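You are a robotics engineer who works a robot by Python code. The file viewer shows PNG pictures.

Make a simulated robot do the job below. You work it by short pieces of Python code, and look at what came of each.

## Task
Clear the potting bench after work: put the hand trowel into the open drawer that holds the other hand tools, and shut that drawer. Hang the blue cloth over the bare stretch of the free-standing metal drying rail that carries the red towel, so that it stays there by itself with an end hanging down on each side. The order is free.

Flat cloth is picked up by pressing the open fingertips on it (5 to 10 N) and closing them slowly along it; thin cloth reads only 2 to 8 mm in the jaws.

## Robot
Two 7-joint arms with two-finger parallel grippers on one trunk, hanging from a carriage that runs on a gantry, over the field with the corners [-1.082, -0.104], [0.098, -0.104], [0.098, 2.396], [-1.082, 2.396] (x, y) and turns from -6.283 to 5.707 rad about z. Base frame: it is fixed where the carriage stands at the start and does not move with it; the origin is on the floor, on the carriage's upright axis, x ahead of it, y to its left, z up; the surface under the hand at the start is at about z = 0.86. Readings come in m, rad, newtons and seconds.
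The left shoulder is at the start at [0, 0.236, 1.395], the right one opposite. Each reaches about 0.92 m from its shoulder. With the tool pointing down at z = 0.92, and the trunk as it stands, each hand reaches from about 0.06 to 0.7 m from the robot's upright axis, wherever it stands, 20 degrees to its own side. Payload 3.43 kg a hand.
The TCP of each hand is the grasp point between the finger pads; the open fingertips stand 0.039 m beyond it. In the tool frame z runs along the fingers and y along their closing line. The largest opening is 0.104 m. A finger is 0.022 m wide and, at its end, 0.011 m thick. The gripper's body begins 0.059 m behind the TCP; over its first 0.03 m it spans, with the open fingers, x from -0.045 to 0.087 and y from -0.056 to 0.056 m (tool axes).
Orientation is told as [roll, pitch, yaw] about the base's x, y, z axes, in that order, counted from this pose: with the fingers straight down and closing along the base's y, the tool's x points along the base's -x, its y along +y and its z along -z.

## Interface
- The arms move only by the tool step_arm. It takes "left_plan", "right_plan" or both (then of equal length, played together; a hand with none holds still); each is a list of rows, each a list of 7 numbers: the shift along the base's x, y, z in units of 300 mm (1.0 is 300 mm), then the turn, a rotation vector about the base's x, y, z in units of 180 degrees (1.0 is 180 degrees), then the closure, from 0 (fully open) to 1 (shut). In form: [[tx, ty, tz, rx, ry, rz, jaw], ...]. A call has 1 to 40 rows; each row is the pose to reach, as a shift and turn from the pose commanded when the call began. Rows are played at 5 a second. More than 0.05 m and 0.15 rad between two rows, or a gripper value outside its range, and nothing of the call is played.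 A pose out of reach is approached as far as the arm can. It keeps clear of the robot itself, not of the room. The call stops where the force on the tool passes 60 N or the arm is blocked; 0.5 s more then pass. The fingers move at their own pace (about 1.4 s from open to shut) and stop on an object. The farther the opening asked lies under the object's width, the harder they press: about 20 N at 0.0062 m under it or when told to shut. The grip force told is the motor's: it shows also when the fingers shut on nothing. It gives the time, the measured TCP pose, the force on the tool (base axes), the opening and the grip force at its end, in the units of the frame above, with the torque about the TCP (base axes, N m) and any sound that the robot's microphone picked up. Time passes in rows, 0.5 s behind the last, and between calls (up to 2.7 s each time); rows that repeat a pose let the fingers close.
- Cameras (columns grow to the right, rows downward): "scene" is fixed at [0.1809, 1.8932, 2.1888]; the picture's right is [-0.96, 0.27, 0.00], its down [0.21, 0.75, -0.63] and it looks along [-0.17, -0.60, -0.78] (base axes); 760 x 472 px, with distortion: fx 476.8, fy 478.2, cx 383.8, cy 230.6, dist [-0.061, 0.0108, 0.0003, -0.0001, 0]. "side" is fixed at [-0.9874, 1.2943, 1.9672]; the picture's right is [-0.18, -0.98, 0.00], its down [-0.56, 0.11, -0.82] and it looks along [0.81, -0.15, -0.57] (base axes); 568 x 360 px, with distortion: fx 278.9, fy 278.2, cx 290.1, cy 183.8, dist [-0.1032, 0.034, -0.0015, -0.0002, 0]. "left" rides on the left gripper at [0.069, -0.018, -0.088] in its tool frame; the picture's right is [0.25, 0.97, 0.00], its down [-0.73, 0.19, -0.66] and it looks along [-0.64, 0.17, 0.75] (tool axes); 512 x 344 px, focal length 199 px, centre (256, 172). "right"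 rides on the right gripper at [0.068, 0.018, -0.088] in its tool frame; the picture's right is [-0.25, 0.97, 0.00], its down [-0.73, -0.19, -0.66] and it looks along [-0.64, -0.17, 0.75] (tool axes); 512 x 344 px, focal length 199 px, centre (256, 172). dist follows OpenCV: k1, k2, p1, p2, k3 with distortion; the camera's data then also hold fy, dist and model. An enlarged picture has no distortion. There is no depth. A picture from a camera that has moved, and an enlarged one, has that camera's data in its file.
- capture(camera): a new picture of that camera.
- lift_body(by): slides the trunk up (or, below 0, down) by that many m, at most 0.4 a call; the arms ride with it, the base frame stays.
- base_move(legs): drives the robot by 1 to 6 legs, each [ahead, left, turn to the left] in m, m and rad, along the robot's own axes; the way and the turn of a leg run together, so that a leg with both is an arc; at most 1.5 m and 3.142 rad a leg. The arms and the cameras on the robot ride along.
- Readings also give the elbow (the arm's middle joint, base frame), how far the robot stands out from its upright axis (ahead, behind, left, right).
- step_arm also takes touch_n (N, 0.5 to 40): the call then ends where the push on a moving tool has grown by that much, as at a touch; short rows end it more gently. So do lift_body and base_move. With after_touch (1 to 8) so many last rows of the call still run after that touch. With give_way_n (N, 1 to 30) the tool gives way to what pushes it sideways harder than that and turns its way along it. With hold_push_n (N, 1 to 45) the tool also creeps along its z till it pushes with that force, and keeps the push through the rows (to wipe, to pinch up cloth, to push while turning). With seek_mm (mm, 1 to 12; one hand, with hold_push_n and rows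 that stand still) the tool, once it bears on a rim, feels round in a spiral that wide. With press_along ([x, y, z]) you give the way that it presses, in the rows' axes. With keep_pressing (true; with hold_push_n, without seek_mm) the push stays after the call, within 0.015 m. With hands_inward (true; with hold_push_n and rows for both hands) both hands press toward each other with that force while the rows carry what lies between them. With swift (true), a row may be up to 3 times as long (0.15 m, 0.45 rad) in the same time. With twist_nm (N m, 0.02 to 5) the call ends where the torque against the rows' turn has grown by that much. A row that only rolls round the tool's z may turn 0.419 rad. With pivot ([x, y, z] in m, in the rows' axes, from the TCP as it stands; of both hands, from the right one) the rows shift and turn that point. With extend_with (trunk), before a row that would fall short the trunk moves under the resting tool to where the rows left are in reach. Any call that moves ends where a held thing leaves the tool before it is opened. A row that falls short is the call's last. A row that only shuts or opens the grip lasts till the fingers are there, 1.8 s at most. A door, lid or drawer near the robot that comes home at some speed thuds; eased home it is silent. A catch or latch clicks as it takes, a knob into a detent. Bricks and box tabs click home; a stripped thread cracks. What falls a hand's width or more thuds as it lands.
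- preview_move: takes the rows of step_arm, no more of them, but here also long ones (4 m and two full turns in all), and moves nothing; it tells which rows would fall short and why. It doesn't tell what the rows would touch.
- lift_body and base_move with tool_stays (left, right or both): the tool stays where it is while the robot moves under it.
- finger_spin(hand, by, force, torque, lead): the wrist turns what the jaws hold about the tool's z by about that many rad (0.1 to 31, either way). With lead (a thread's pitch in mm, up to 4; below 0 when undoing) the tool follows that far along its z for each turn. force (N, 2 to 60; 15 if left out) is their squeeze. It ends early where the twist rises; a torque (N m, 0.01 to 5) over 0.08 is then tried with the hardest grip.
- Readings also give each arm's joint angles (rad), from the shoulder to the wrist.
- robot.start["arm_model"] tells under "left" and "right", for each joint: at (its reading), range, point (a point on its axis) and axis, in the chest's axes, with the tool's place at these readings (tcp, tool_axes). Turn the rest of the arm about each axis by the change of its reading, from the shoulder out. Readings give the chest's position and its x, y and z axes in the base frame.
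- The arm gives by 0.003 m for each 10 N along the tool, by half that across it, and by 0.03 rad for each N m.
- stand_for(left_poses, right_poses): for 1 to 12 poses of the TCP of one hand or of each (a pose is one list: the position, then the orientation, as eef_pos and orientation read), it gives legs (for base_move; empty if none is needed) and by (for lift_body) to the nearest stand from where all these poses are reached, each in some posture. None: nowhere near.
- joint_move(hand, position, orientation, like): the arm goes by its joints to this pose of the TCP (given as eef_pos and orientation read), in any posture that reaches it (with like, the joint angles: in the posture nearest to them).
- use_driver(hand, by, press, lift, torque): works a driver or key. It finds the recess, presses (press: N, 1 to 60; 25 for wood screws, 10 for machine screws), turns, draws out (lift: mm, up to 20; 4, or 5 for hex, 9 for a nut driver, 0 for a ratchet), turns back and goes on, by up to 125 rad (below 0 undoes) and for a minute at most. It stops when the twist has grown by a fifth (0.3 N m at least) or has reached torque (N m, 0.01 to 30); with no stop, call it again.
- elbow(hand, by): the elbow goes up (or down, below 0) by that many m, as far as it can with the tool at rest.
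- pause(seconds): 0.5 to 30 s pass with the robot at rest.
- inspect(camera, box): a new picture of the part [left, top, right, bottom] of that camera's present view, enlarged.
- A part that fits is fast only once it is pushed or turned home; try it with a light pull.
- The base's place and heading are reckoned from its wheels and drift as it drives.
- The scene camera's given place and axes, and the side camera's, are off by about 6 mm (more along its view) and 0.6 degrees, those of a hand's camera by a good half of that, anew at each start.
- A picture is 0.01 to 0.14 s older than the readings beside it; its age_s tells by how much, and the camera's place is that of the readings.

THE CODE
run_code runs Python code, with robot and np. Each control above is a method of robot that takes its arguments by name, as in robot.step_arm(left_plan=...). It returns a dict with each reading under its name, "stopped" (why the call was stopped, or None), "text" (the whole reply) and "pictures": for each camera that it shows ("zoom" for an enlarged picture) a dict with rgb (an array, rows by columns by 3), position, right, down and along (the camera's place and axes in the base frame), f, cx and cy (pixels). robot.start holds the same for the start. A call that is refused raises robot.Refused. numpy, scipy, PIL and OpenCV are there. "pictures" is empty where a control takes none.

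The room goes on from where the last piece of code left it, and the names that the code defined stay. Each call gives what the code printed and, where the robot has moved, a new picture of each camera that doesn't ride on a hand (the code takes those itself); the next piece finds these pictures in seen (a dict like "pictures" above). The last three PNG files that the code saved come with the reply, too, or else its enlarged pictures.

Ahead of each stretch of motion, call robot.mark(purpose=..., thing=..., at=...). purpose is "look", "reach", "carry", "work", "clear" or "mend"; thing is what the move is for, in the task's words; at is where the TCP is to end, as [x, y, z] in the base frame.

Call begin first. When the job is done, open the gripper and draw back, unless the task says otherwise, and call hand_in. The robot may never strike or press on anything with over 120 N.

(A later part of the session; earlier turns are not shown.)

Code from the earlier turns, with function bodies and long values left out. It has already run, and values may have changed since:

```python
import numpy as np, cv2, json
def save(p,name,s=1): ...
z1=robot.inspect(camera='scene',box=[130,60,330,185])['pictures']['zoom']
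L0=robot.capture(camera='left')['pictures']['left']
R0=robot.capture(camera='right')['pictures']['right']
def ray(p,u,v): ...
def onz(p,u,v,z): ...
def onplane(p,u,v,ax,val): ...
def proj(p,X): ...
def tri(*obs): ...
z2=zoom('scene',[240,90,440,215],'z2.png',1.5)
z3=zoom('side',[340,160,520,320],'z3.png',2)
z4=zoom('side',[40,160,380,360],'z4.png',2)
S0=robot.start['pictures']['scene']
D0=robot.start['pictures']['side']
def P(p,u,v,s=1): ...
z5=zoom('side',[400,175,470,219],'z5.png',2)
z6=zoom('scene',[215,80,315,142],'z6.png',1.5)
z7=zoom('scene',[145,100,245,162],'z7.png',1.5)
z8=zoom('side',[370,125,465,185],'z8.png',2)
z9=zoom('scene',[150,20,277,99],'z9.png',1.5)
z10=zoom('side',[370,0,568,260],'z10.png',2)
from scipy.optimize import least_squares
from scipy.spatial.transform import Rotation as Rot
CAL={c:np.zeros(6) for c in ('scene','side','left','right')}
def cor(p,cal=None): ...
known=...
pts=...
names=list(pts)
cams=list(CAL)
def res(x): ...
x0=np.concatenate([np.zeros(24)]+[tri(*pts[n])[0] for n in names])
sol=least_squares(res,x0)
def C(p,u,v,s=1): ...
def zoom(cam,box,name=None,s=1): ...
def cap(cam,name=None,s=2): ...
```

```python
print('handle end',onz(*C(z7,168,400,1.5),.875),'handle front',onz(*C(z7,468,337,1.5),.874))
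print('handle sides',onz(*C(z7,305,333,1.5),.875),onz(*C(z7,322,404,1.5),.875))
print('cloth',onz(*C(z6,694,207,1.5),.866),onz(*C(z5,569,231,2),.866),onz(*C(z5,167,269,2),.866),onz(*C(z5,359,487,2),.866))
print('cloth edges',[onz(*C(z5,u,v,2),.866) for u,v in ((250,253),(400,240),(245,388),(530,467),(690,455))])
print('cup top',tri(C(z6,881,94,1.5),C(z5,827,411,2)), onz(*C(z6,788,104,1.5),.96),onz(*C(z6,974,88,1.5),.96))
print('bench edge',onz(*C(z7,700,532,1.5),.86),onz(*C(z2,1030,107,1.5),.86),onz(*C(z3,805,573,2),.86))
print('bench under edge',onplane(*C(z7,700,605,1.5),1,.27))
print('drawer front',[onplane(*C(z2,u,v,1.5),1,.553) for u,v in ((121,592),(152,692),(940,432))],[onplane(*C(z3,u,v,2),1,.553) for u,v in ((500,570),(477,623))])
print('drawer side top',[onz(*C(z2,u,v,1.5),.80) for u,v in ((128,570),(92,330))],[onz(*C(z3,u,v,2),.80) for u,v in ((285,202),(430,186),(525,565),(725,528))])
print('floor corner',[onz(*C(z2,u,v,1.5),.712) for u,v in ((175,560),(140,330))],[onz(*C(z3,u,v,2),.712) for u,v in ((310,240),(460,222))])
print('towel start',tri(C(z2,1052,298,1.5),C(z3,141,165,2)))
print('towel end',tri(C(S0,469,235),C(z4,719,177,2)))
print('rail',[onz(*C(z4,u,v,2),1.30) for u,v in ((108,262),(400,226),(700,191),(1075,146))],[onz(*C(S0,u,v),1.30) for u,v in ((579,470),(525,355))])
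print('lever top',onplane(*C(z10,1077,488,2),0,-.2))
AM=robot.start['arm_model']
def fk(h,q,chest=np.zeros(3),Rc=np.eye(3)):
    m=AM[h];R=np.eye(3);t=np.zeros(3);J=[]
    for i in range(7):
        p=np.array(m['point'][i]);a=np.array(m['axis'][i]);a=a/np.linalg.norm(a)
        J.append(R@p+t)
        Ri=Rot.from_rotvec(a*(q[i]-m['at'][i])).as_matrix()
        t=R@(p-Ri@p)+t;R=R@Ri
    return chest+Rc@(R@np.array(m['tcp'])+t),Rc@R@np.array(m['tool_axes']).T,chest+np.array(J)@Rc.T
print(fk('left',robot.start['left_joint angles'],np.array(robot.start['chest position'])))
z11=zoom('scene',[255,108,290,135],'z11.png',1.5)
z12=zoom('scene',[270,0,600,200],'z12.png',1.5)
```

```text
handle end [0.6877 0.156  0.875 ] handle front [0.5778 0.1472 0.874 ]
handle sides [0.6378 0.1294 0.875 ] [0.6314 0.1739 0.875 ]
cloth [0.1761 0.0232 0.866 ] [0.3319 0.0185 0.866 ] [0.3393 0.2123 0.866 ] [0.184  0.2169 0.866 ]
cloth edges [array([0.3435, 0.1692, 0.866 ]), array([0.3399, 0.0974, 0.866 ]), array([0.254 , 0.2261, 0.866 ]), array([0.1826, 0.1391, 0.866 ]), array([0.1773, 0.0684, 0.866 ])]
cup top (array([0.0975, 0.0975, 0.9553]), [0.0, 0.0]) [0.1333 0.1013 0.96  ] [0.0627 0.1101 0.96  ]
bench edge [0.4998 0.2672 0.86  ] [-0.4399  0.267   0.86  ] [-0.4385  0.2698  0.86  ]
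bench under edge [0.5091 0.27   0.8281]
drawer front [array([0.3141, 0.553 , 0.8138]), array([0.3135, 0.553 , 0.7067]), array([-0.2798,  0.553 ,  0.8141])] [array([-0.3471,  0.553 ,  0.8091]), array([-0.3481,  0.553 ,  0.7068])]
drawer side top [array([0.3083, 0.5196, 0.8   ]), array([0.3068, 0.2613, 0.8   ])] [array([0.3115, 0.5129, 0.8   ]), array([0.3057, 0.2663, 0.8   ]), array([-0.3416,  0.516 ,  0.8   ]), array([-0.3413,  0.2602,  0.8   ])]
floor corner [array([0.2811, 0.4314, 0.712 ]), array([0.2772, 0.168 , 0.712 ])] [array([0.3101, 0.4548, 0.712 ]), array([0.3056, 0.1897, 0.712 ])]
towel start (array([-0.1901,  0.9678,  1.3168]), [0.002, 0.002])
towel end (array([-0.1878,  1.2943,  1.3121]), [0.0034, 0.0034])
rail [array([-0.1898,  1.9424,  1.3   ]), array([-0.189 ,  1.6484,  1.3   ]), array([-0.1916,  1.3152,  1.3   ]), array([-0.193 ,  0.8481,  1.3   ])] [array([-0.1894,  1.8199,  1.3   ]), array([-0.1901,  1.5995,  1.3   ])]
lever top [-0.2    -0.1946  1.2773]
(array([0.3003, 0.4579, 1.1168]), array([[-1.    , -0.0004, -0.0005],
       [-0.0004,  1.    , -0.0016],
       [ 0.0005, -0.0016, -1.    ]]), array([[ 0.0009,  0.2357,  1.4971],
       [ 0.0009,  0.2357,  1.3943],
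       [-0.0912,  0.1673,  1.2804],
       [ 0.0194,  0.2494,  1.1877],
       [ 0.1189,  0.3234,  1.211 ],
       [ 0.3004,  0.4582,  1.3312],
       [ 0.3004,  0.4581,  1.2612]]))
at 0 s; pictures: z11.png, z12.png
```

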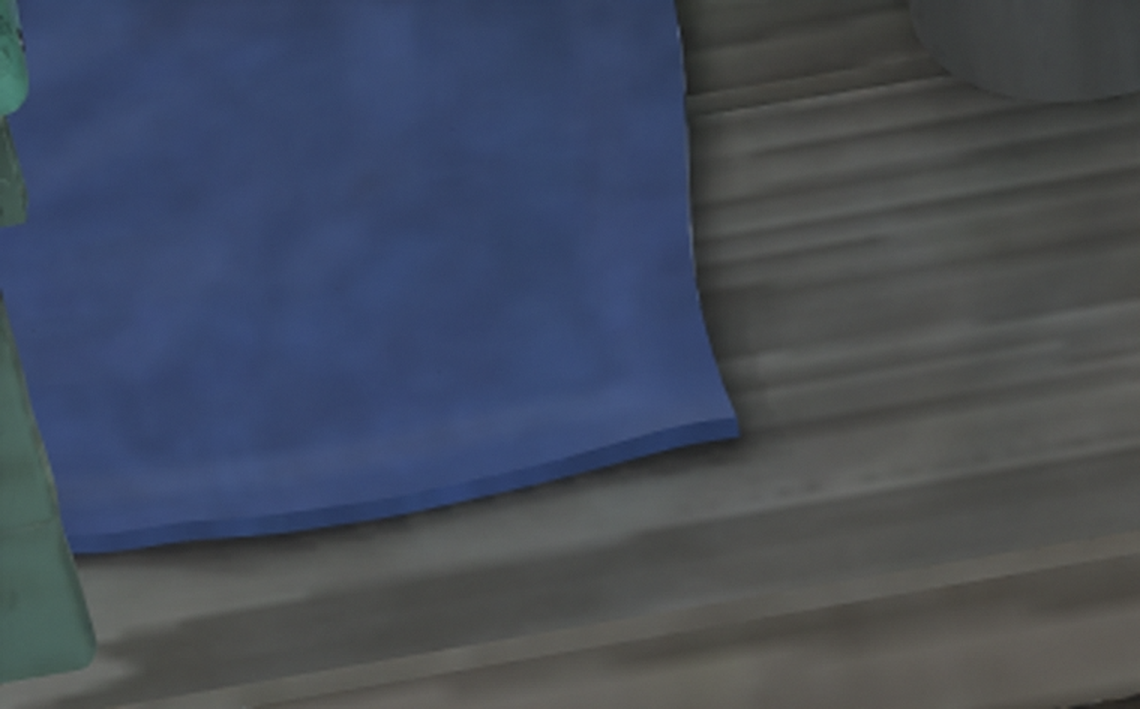

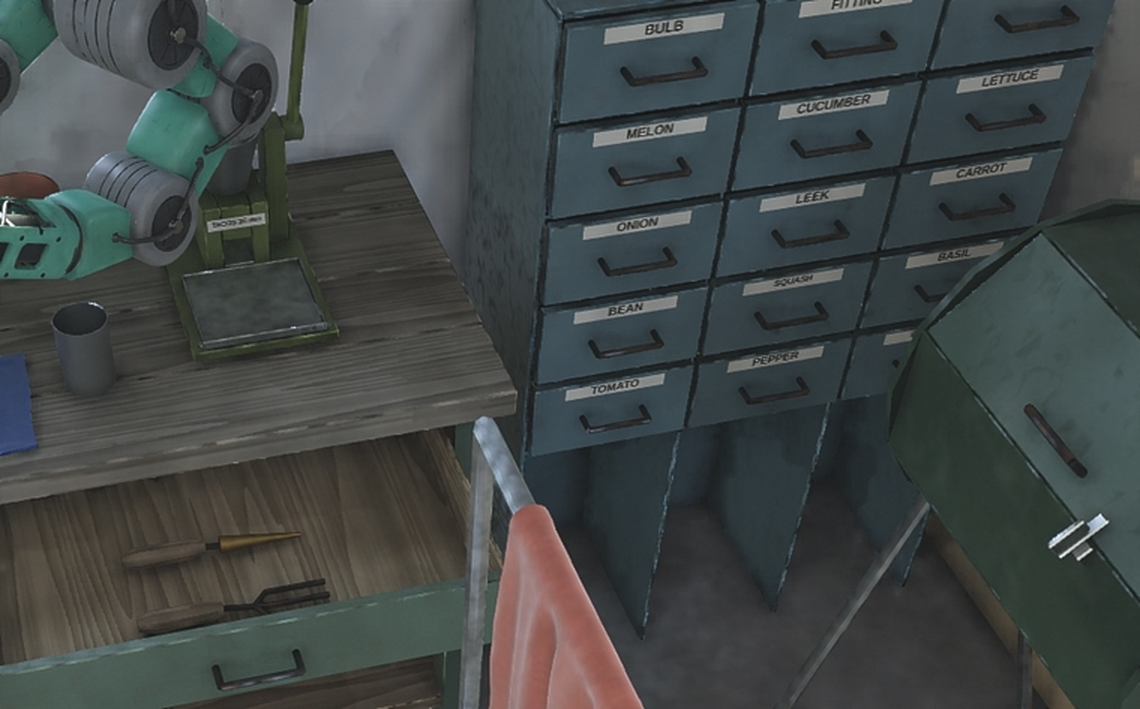

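```python
from scipy.interpolate import PchipInterpolator
ST=robot.start
def pose(h): return np.array(ST[h+'_eef_pos'],float),Rot.from_euler('xyz',ST[h+'_orientation'])
def E(r=0,p=0,y=0): return Rot.from_euler('xyz',[r,p,y],degrees=True)
JAW={'left':0.,'right':0.}
def jw(w): return float(np.clip(1-w/.104,0,1))
def path(h,wps,v=.04,w=.12,n=None,start=None,ease=True):
    """wps: (pos,Rot,jaw); smooth rows through the waypoints"""
    p0,R0_=start or pose(h)
    K=[np.r_[0,0,0,0,0,0,JAW[h]]]
    for p,R,j in wps: K.append(np.r_[np.array(p)-p0,(R*R0_.inv()).as_rotvec(),j])
    K=np.array(K);d=np.diff(K,axis=0)
    seg=np.maximum(np.maximum(np.linalg.norm(d[:,:3],axis=1)/v,np.linalg.norm(d[:,3:6],axis=1)/w),.3)
    s=np.r_[0,np.cumsum(seg)];f=PchipInterpolator(s,K)
    ss=np.linspace(0,s[-1],600);Q=f(ss);dq=np.diff(Q,axis=0)
    L=np.r_[0,np.cumsum(np.maximum(np.maximum(np.linalg.norm(dq[:,:3],axis=1)/v,np.linalg.norm(dq[:,3:6],axis=1)/w),1e-6))]
    N=n or int(np.ceil(L[-1]+(1.7 if ease else 0)))
    wt=np.ones(N)
    if ease and N>=4: wt[[0,-1]]=.4;wt[[1,-2]]=.75
    Q=f(np.interp(np.cumsum(wt)/wt.sum()*L[-1],L,ss))
    return [[*(q[:3]/.3),*(q[3:6]/np.pi),float(np.clip(q[6],0,1))] for q in Q]
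def tolist(pl): return [[float(x) for x in r] for r in pl]
def rep(r,hs=('left',)):
    print('t',r['t'],'stopped',r['stopped'])
    for h in hs: print(h,r[h+'_eef_pos'],np.degrees(r[h+'_orientation']).round(1),'F',r[h+'_force'],'M',r[h+'_moment'],'w',r[h+'_gripper_width'],r[h+'_gripper_force'],'elbow',r[h+'_elbow'],'q',r[h+'_joint angles'])
    print('chest',r['chest position'],r['robot x, y, heading'],{k:v for k,v in r.items() if k not in robot.start})
def go(left=None,right=None,**kw):
    global ST
    a={}
    if left is not None:a['left_plan']=tolist(left)
    if right is not None:a['right_plan']=tolist(right)
    r=robot.step_arm(**a,**kw);ST=r
    if left is not None:JAW['left']=left[-1][6]
    if right is not None:JAW['right']=right[-1][6]
    rep(r,[h for h,x in(('left',left),('right',right)) if x is not None]);return r
def prev(left=None,right=None):
    a={}
    if left is not None:a['left_plan']=tolist(left)
    if right is not None:a['right_plan']=tolist(right)
    r=robot.preview_move(**a);print(len(left or right),r['text']);return r
G=np.array([.612,.1497,.903]);RG=E(0,0,4.7)
w1=[([.585,.165,1.02],RG,jw(.07)),([G[0],G[1],.96],RG,jw(.065)),(G,RG,jw(.065))]
prev(path('left',w1))
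w2=w1+[([.6,.16,.96],RG,1),([.3,.35,.95],E(),1),([.195,.362,.88],E(),1),([.195,.362,.753],E(),1)]
prev(path('left',w2,n=40))
RT=E(-45,0,0)
print(RT.apply([0,0,-1]))
w3=[([.195,.362,.753],E(),1),([.19,.40,.89],E(),1),([.12,.6,.88],E(-30),1),([.09,.61,.8],RT,1),([.09,.287,.8],RT,1)]
prev(path('left',w3,n=40))
```

```text
16 every row is in reach
40 every row is in reach
[ 0.     -0.7071 -0.7071]
40 every row is in reach
at 0 s; pictures: scene, side
```

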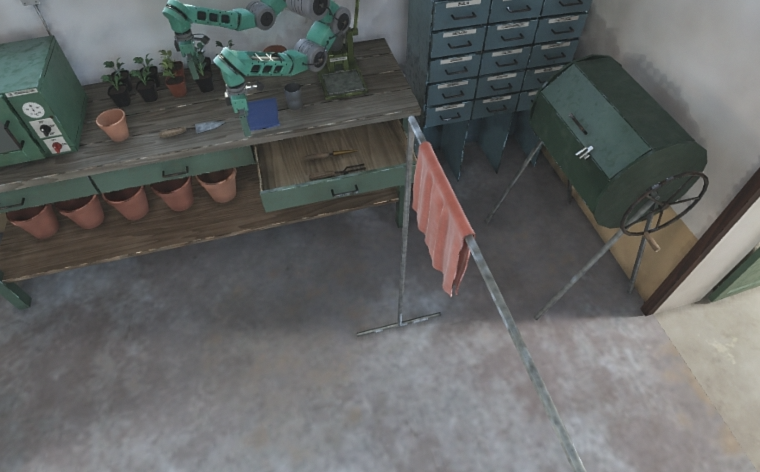

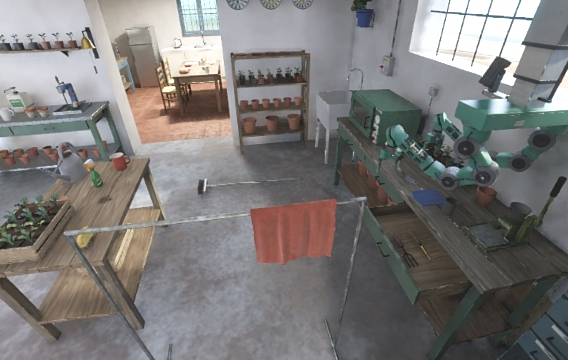

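```python
print('plant top',onplane(*C(z9,450,210,1.5),1,-.27),onplane(*C(z9,460,315,1.5),1,-.16),'pot',onz(*C(S0,111,117),.96))
pl=path('left',[([.575,.175,1.03],RG,jw(.072)),([G[0],G[1],.96],RG,jw(.066))])
pr=path('right',[([.525,-.05,1.15],E(),0)],n=len(pl))
r=prev(pl,pr)
if 'every row' in r['text']:
    robot.mark(purpose='reach',thing='hand trowel',at=G.tolist())
    go(pl,pr)
    L1=cap('left','L1.png')
    z=zoom('scene',[125,85,245,160],'z.png',1.5)
```

```text
plant top [ 0.4666 -0.27    1.0245] [ 0.4641 -0.16    1.0274] pot [0.8559 0.0909 0.96  ]
15 every row is in reach
t 3.9 stopped None
left [0.6131, 0.1499, 0.9596] [0.1 0.  4.4] F [0.0, -0.1, -0.7] M [0.01, -0.03, 0.02] w 0.0653 0.0 elbow [0.2362, 0.1997, 1.184] q [-0.141, 0.634, 0.18, 0.833, 2.468, 2.019, 2.688]
right [0.5249, -0.0497, 1.1488] [ 0.  -0.1 -0.1] F [-0.2, -0.7, -0.5] M [0.01, 0.02, 0.03] w 0.1042 0.0 elbow [0.1958, -0.1693, 1.2154] q [-0.34, 0.267, 0.937, 0.859, 1.829, 2.878, 2.171]
chest [-0.0001, 0.0005, 1.3976] [-0.0026, 0.0017, 0.001] {"left joints allow a turn about the tool's z of": [5.76, -0.175], "right joints allow a turn about the tool's z of": [0.698, -5.585]}
at 4 s; pictures: scene, side, L1.png, z.png
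```

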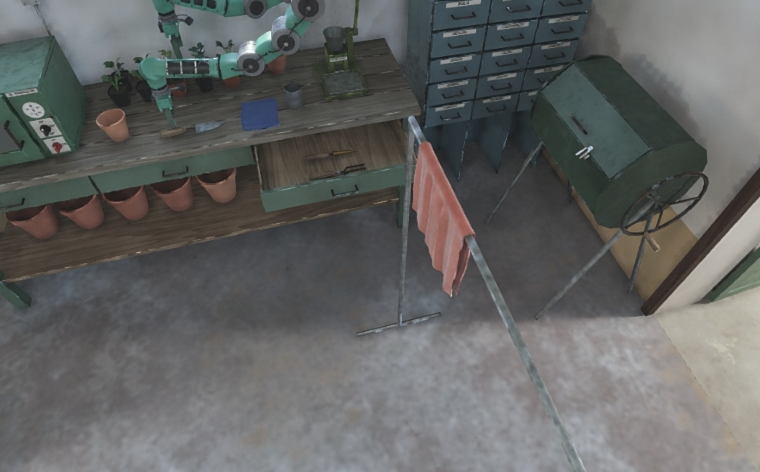

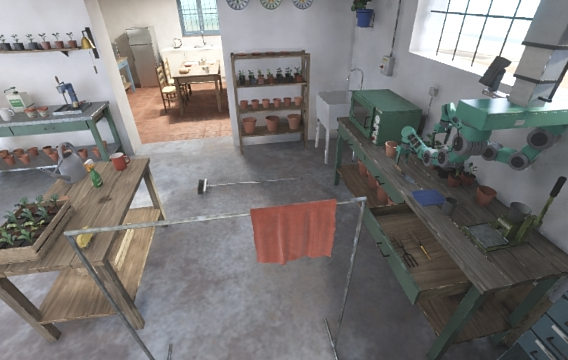

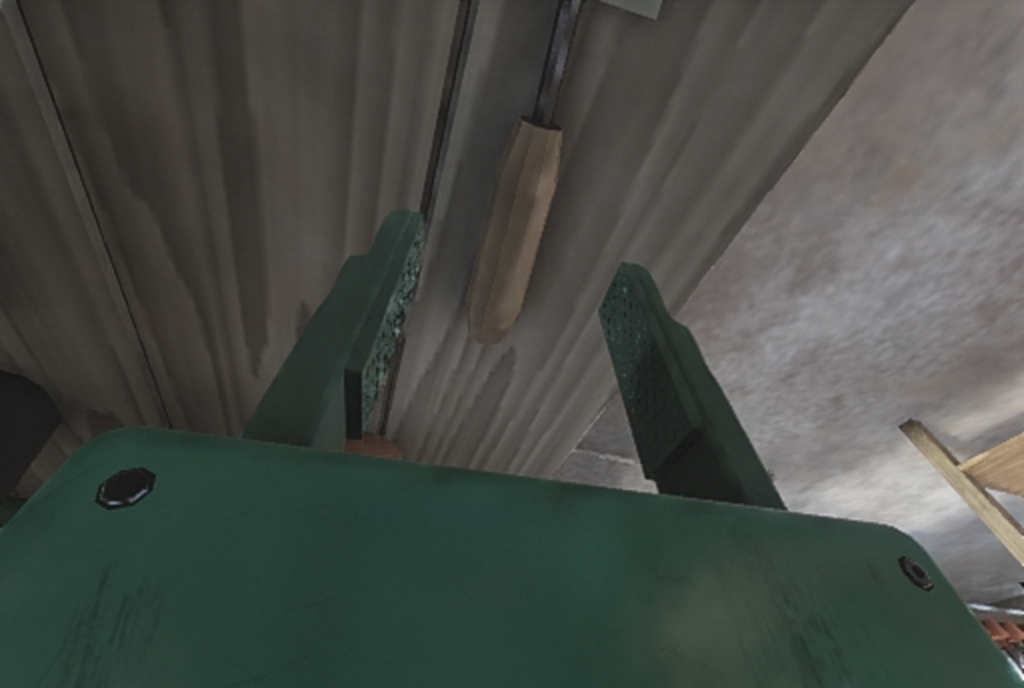

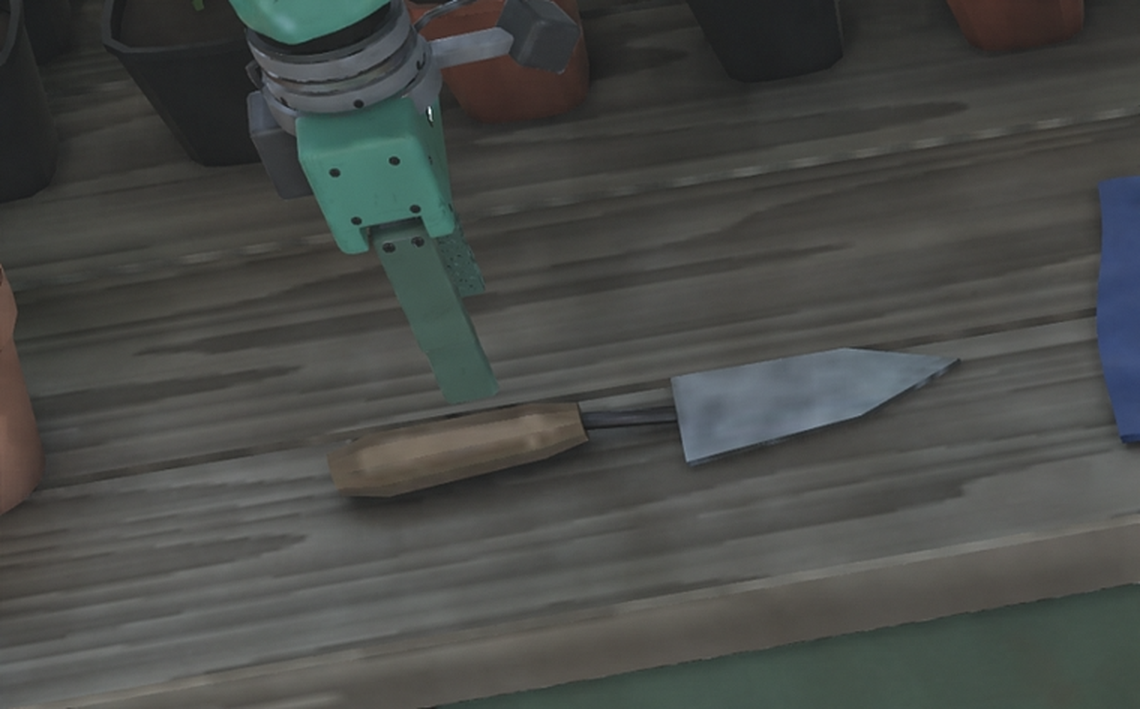

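```python
print(tri(C(L1,541,124,2),C(z,585,421,1.5),C(z8,371,552,2)))
print(tri(C(L1,489,335,2),C(z,335,472,1.5),C(z8,275,467,2)))
print(onz(*C(L1,657,18,2),.863))
print(onz(*C(L1,499,175,2),.877),onz(*C(L1,556,186,2),.877))
```

```text
(array([0.5772, 0.1471, 0.8741]), [0.0007, 0.0005, 0.0003])
(array([0.6859, 0.1585, 0.8774]), [0.0004, 0.0004, 0.0001])
[0.5343 0.176  0.863 ]
[0.6009 0.1375 0.877 ] [0.5973 0.1618 0.877 ]
at 4 s; pictures: none, as the robot has not moved
```

```python
G=np.array([.612,.151,.903]);RG=E(0,0,5.3)
robot.mark(purpose='reach',thing='hand trowel',at=G.tolist())
pl=path('left',[(G,RG,jw(.066))],v=.02)
pl.append(pl[-1][:6]+[1.0])
go(pl)
L2=cap('left','L2.png')
```

```text
t 6.5 stopped None
left [0.6106, 0.1525, 0.9038] [0.  0.1 5.4] F [0.8, -0.4, 0.3] M [-0.04, 0.0, 0.02] w 0.0245 20.1 elbow [0.2425, 0.2, 1.1847] q [-0.138, 0.705, 0.065, 0.721, 2.576, 1.805, 2.81]
chest [-0.0001, 0.0005, 1.3976] [-0.0026, 0.0017, 0.001] {"left joints allow a turn about the tool's z of": [5.934, -0.175]}
at 7 s; pictures: scene, side, L2.png
```

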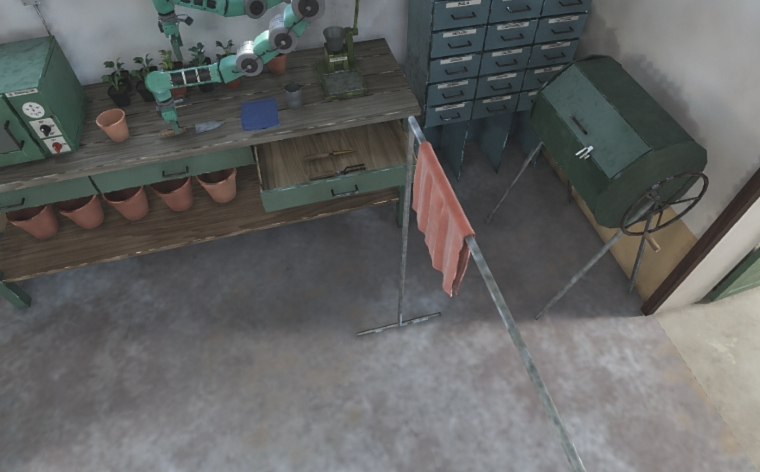

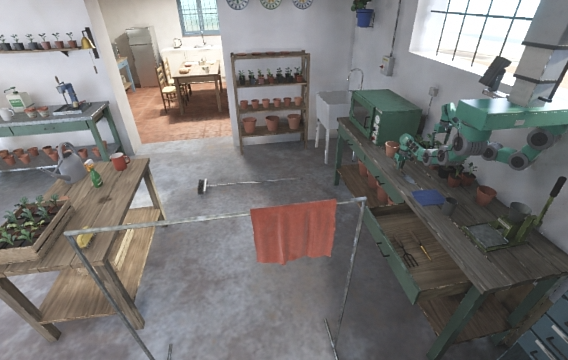

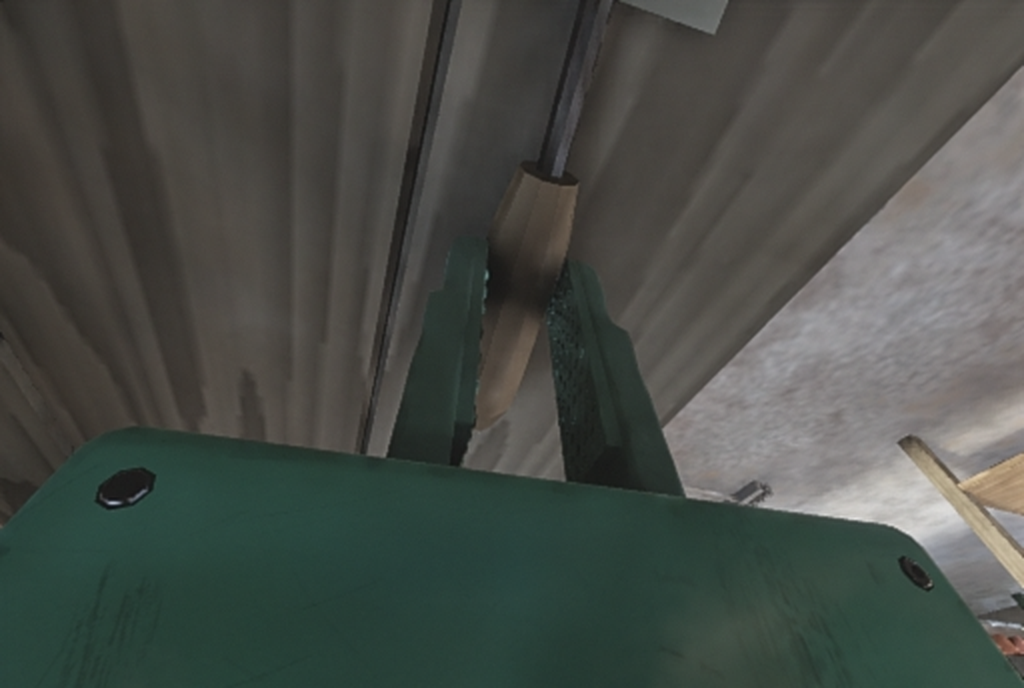

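```python
robot.mark(purpose='carry',thing='hand trowel',at=[.195,.362,.753])
pl=path('left',[([.603,.16,.955],RG,1),([.43,.32,.975],E(0,0,2),1),([.23,.362,.94],E(),1),([.196,.362,.87],E(),1),([.195,.362,.81],E(),1)],v=.038)
go(pl)
L3=cap('left','L3.png')
za=zoom('scene',[245,115,385,202],'za.png',1.5)
zb=zoom('side',[360,195,470,275],'zb.png',2)
```

```text
t 10.8 stopped None
left [0.1945, 0.3614, 0.8099] [-0.1  0.   0.2] F [-0.6, -0.3, -1.7] M [-0.03, 0.03, -0.01] w 0.0229 19.8 elbow [-0.115, 0.1638, 1.1099] q [0.572, -0.682, 0.241, 1.883, 2.611, 1.731, 2.044]
chest [-0.0001, 0.0005, 1.3976] [-0.0026, 0.0017, 0.001] {"left joints allow a turn about the tool's z of": [5.061, -0.873]}
at 11 s; pictures: scene, side, L3.png, za.png, zb.png
```

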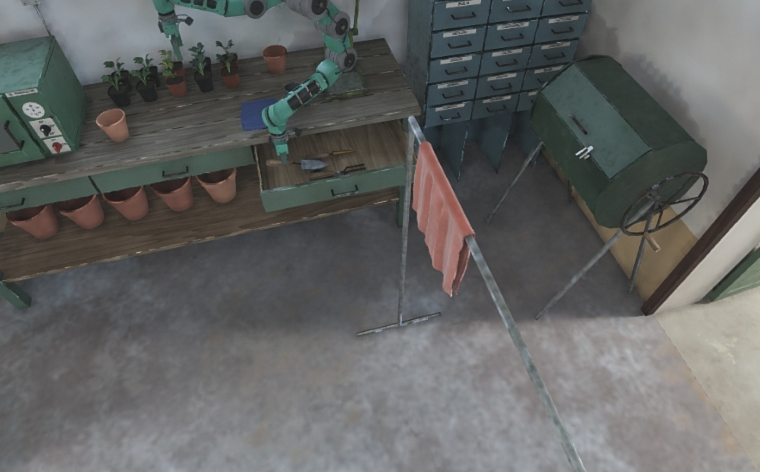

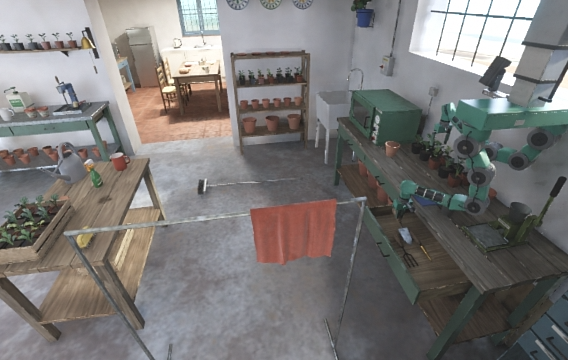

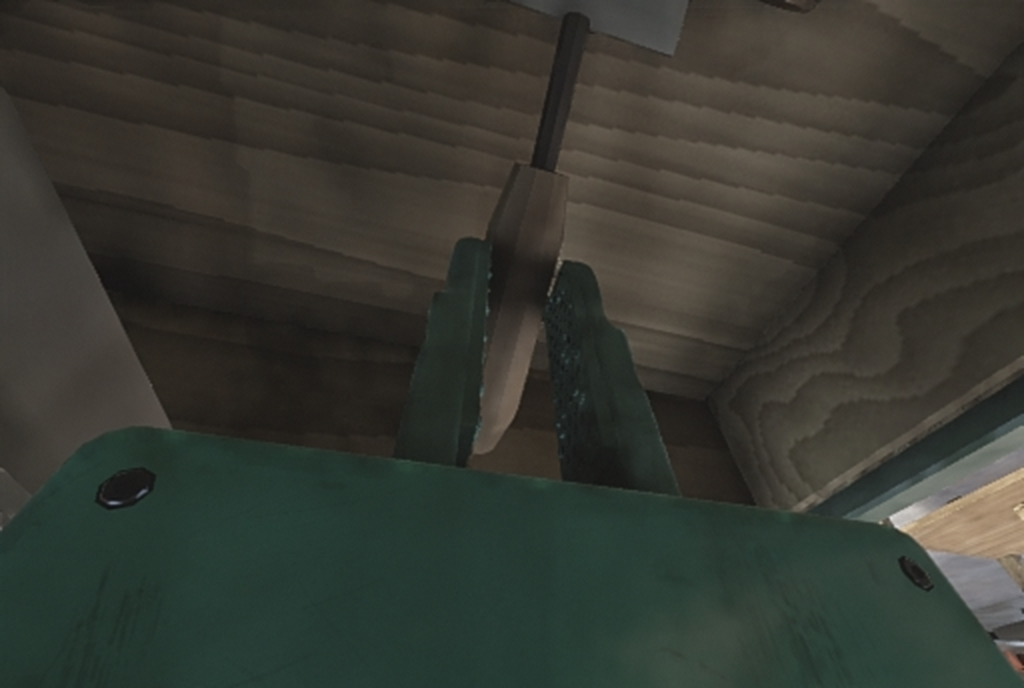

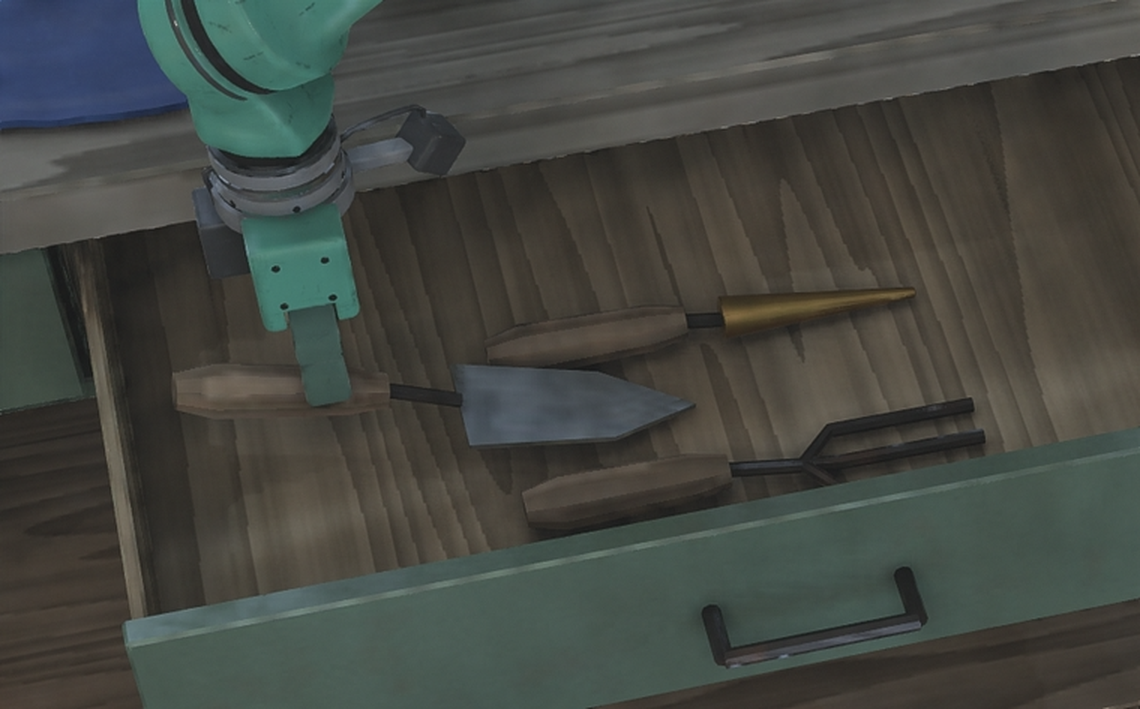

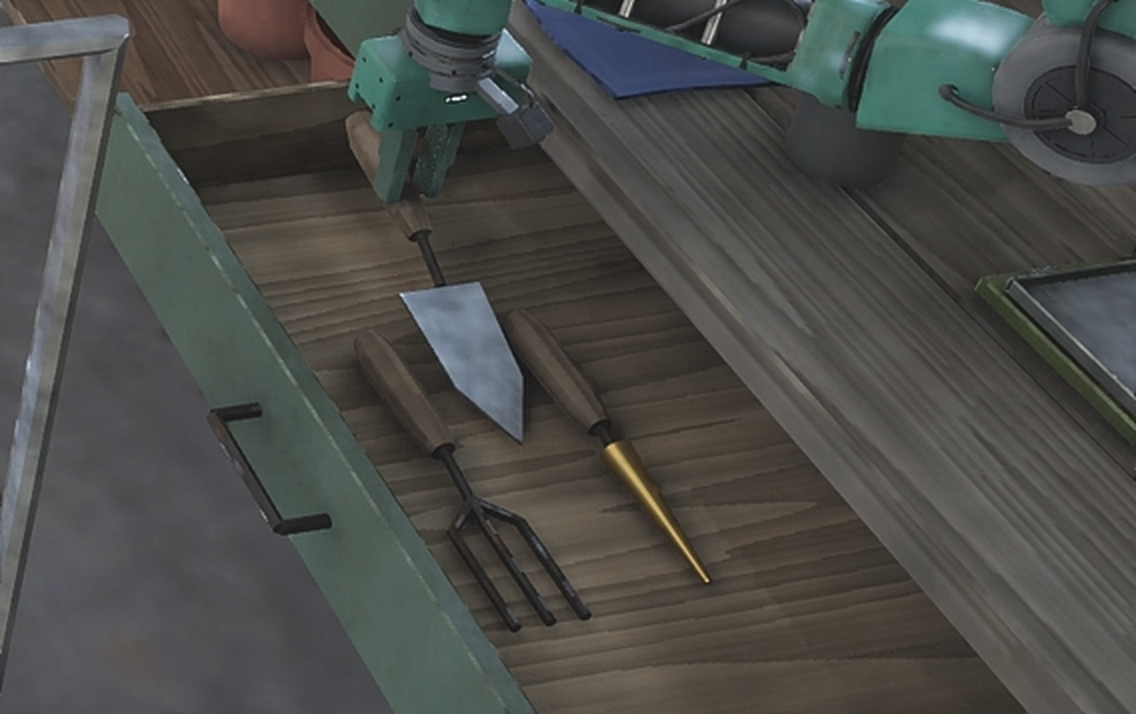

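```python
print('tip',tri(C(za,695,405,1.5),C(zb,522,442,2)))
print('bF',tri(C(za,470,444,1.5),C(zb,400,294,2),C(L3,674,55,2)))
print('bB',tri(C(za,455,364,1.5),C(zb,479,282,2)))
print('hend',tri(C(za,174,391,1.5),C(zb,358,120,2)))
print('floor corner',tri(C(L3,708,399,2),C(zb,193,190,2)),onz(*C(L3,708,399,2),.711))
```

```text
tip (array([0.005 , 0.3601, 0.7161]), [0.001, 0.001])
bF (array([0.1293, 0.3922, 0.748 ]), [0.0001, 0.0003, 0.0003])
bB (array([0.1274, 0.3312, 0.7505]), [0.0006, 0.0006])
hend (array([0.2726, 0.3602, 0.7928]), [0.0005, 0.0005])
floor corner (array([0.2664, 0.4924, 0.7479]), [0.0004, 0.0004]) [0.301  0.5299 0.711 ]
at 11 s; pictures: none, as the robot has not moved
```

```python
robot.mark(purpose='carry',thing='hand trowel',at=[.204,.362,.753])
pl=path('left',[([.201,.362,.783],E(0,7.5,0),1),([.204,.362,.758],E(0,14.5,0),1),([.204,.362,.752],E(0,14.5,0),1)],v=.008,ease=False)
prev(pl)
go(pl,touch_n=4)
za=zoom('scene',[245,115,385,202],'za.png',1.5)
zb=zoom('side',[360,195,470,275],'zb.png',2)
```

```text
8 every row is in reach
t 13.8 stopped stopped in row 8 (left hand): the force on the tool changed by as much as was asked; the commanded pose now lies on the row's line, as far along as the tool got
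left [0.2056, 0.3616, 0.7605] [-0.2 14.2 -0.2] F [0.1, -0.4, 0.9] M [0.0, 0.05, 0.02] w 0.0225 19.5 elbow [-0.0637, 0.2043, 1.0882] q [0.456, -0.456, 0.222, 1.587, 2.416, 1.92, 2.075]
chest [-0.0001, 0.0005, 1.3976] [-0.0026, 0.0017, 0.001] {"left joints allow a turn about the tool's z of": [5.061, -0.873], 'stopped in row 8 (left hand)': "the force on the tool changed by as much as was asked; the commanded pose now lies on the row's line, as far along as the tool got"}
at 14 s; pictures: scene, side, za.png, zb.png
```

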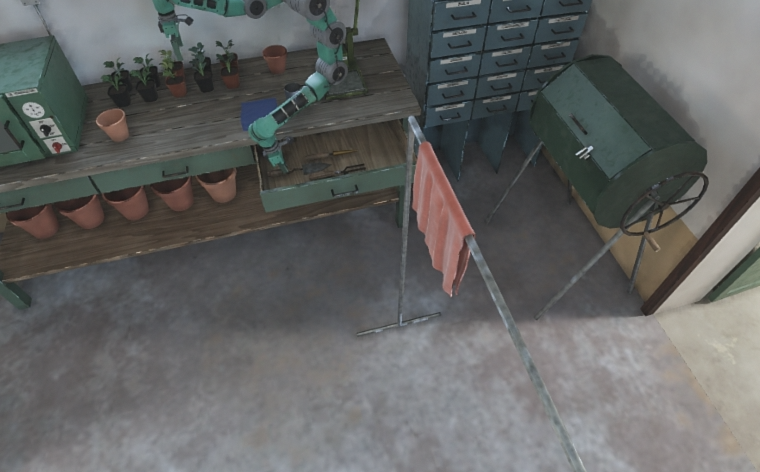

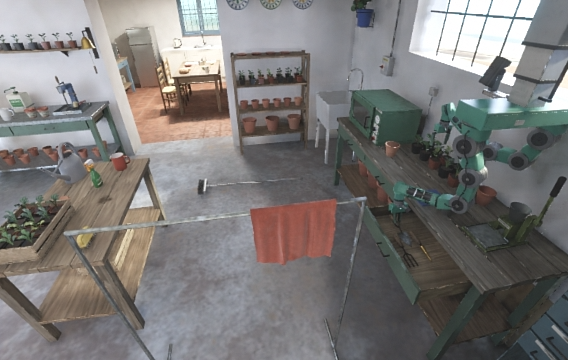

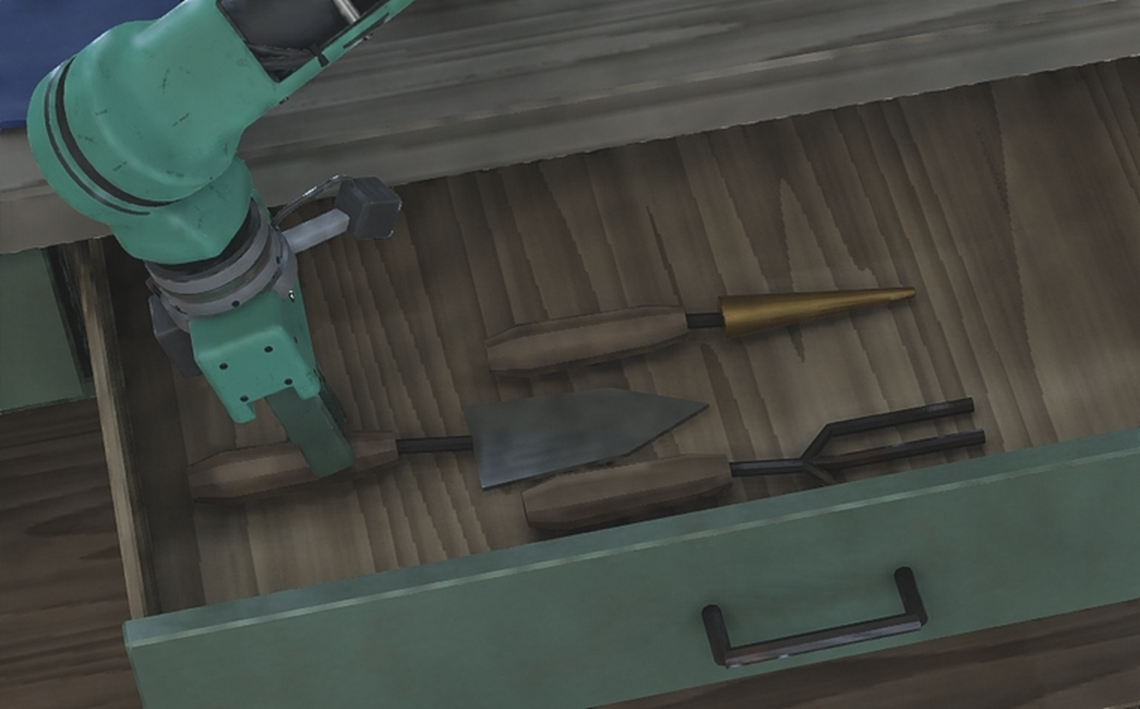

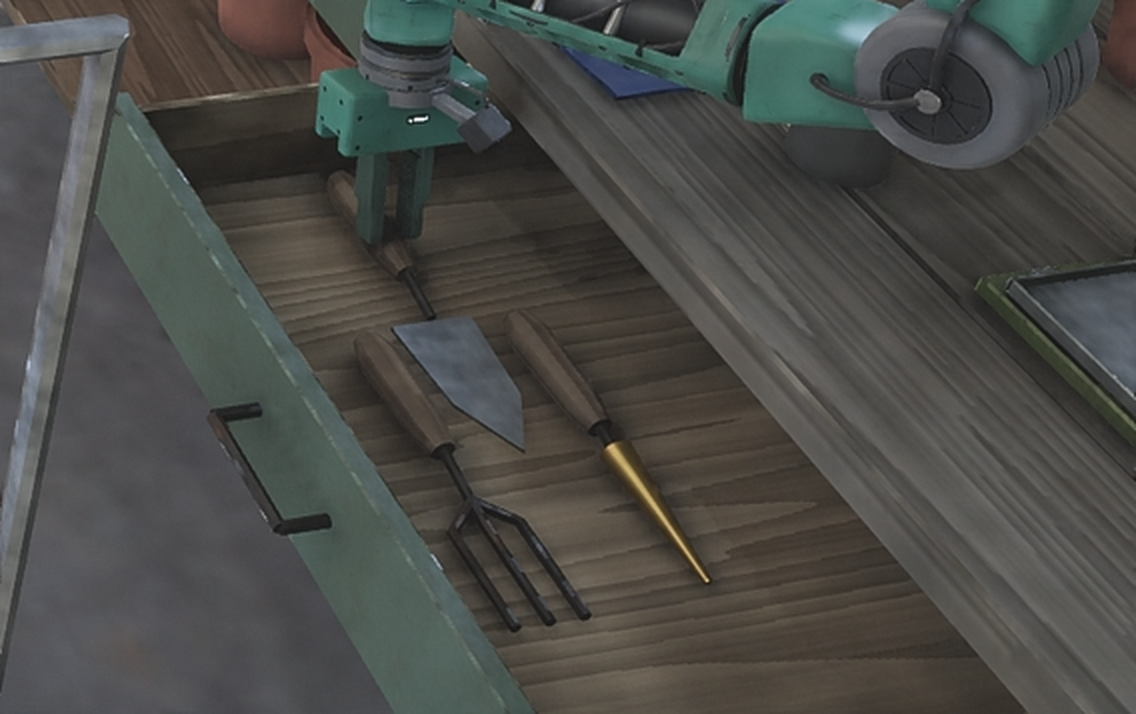

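```python
robot.mark(purpose='clear',thing='hand trowel',at=[.21,.375,.87])
JAW['left']=jw(.052)
pl=[[0,0,0,0,0,0,jw(.052)]]+path('left',[([.212,.362,.81],E(0,13,0),jw(.052)),([.21,.375,.87],E(-3,10,0),jw(.052))],v=.035)
go(pl)
robot.mark(purpose='reach',thing='drawer',at=[.09,.605,.80])
pl=path('left',[([.18,.46,.895],E(-15,6,0),.75),([.13,.58,.885],E(-32,2,0),1),([.095,.62,.845],RT,1),([.09,.605,.80],RT,1)],v=.038)
r=prev(pl)
if 'every row' in r['text']: go(pl)
za=zoom('scene',[245,115,415,225],'za.png',1.5)
zb=zoom('side',[340,185,480,285],'zb.png',2)
```

```text
t 16.0 stopped None
left [0.2085, 0.3754, 0.8672] [-2.7  9.8 -0.1] F [-0.9, -0.1, 0.4] M [0.0, 0.0, 0.01] w 0.0517 0.0 elbow [-0.0785, 0.1885, 1.0984] q [0.55, -0.609, 0.391, 1.836, 2.286, 2.244, 1.782]
chest [-0.0002, 0.0004, 1.3976] [-0.0026, 0.0017, 0.001] {"left joints allow a turn about the tool's z of": [4.887, -1.222]}
11 every row is in reach
t 18.7 stopped None
left [0.0897, 0.6058, 0.8014] [-45.4   0.3  -0.2] F [0.3, 0.8, 0.6] M [0.03, -0.01, 0.0] w 0.0 19.6 elbow [0.0358, 0.4351, 1.1433] q [1.398, 0.545, 0.033, 0.56, 2.297, 2.48, 0.768]
chest [-0.0001, 0.0005, 1.3977] [-0.0026, 0.0017, 0.001] {"left joints allow a turn about the tool's z of": [3.84, -2.269]}
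at 19 s; pictures: scene, side, za.png, zb.png
```

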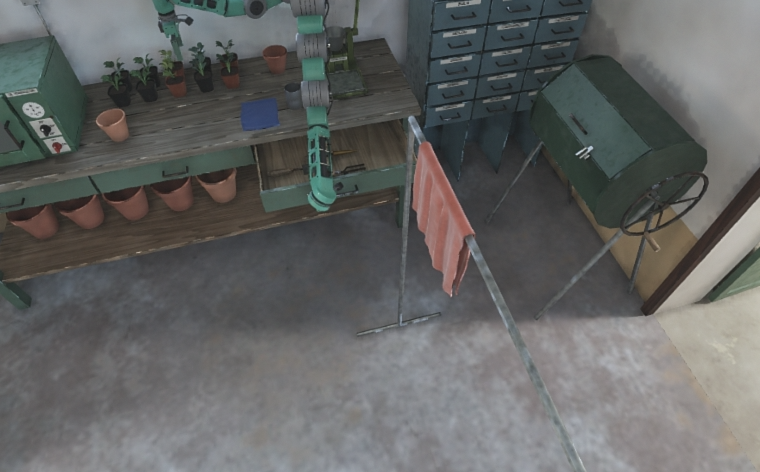

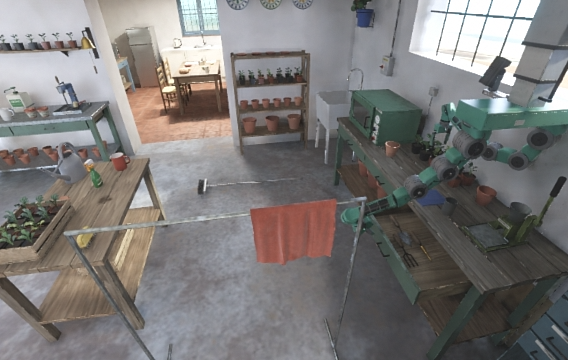

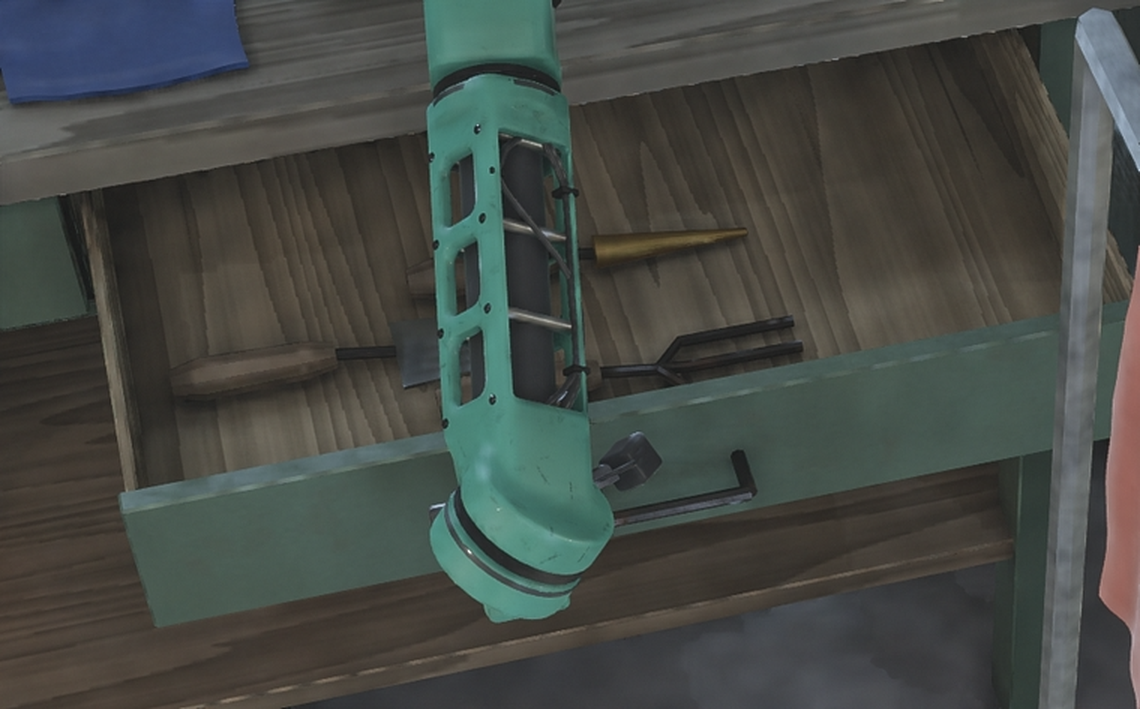

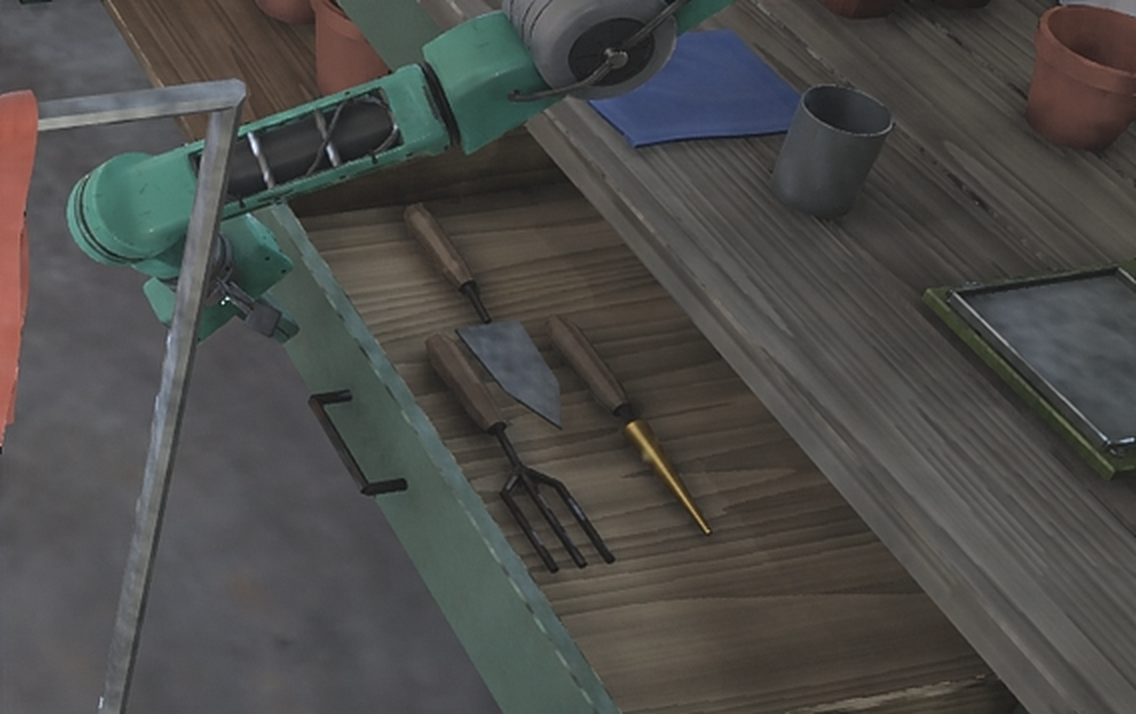

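```python
robot.mark(purpose='work',thing='drawer',at=[.09,.285,.80])
st=np.array([.008,.01,.012,.016]+[.022]*9+[.02,.015,.011,.007]);y0=pose('left')[0][1]
st*= (y0-.305)/st.sum()
pl=[[0,-s/.3,0,0,0,0,1] for s in np.cumsum(st)]
r=prev(pl)
if 'every row' in r['text']:
    r=go(pl)
    if not r['stopped'] and np.linalg.norm(r['left_force'])<25:
        r=go([[0,-.003*i/.3,0,0,0,0,1] for i in range(1,11)],touch_n=12)
        print(r['text'])
za=zoom('scene',[215,100,415,225],'za.png',1.5)
zb=zoom('side',[370,180,510,300],'zb.png',2)
L4=cap('left','L4.png')
```

```text
17 every row is in reach
t 22.4 stopped None
left [0.09, 0.3113, 0.8069] [-44.6   0.2  -0.2] F [-1.7, 10.2, 5.3] M [-0.05, 0.03, -0.04] w 0.0 19.2 elbow [-0.0404, 0.136, 1.1019] q [1.183, -0.632, 0.328, 1.585, 2.3, 2.683, 0.845]
chest [0.0016, 0.0017, 1.3975] [-0.0026, 0.0017, 0.001] {"left joints allow a turn about the tool's z of": [4.014, -2.094]}
t 24.9 stopped None
left [0.0913, 0.2828, 0.8054] [-44.6   0.2  -0.2] F [-1.7, 10.5, 3.3] M [0.02, -0.01, -0.02] w 0.0 19.6 elbow [-0.0555, 0.1156, 1.111] q [1.131, -0.686, 0.278, 1.667, 2.412, 2.59, 0.967]
chest [0.0017, 0.0018, 1.3974] [-0.0026, 0.0017, 0.001] {"left joints allow a turn about the tool's z of": [4.014, -1.92]}
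t: 24.9
left_eef_pos: [0.0913, 0.2828, 0.8054]
left_orientation: [-0.778, 0.003, -0.004]
left_force: [-1.7, 10.5, 3.3]
left_moment: [0.02, -0.01, -0.02]
left_gripper_width: 0.0
left_gripper_force: 19.6
left_joint angles: [1.131, -0.686, 0.278, 1.667, 2.412, 2.59, 0.967]
left_elbow: [-0.0555, 0.1156, 1.111]
right_eef_pos: [0.523, -0.0478, 1.1491]
right_orientation: [0.002, -0.001, -0.001]
right_force: [-0.1, 0.4, -0.2]
right_moment: [0.02, 0.02, 0.0]
right_gripper_width: 0.1042
right_gripper_force: 0.0
right_joint angles: [-0.34, 0.267, 0.937, 0.86, 1.829, 2.878, 2.171]
right_elbow: [0.1958, -0.1693, 1.2154]
left joints allow a turn about the tool's z of: [4.014, -1.92]
trunk travel left (down, up): [-0.411, 0.229]
robot x, y, heading: [-0.0026, 0.0017, 0.001]
stands out: [0.587, 0.126, 0.491, 0.325]
chest position: [0.0017, 0.0018, 1.3974]
chest axes: [[1.0, 0.0, -0.0003], [0.0, 1.0, 0.0017], [0.0003, -0.0017, 1.0]]
at 25 s; pictures: scene, side, za.png, zb.png, L4.png
```

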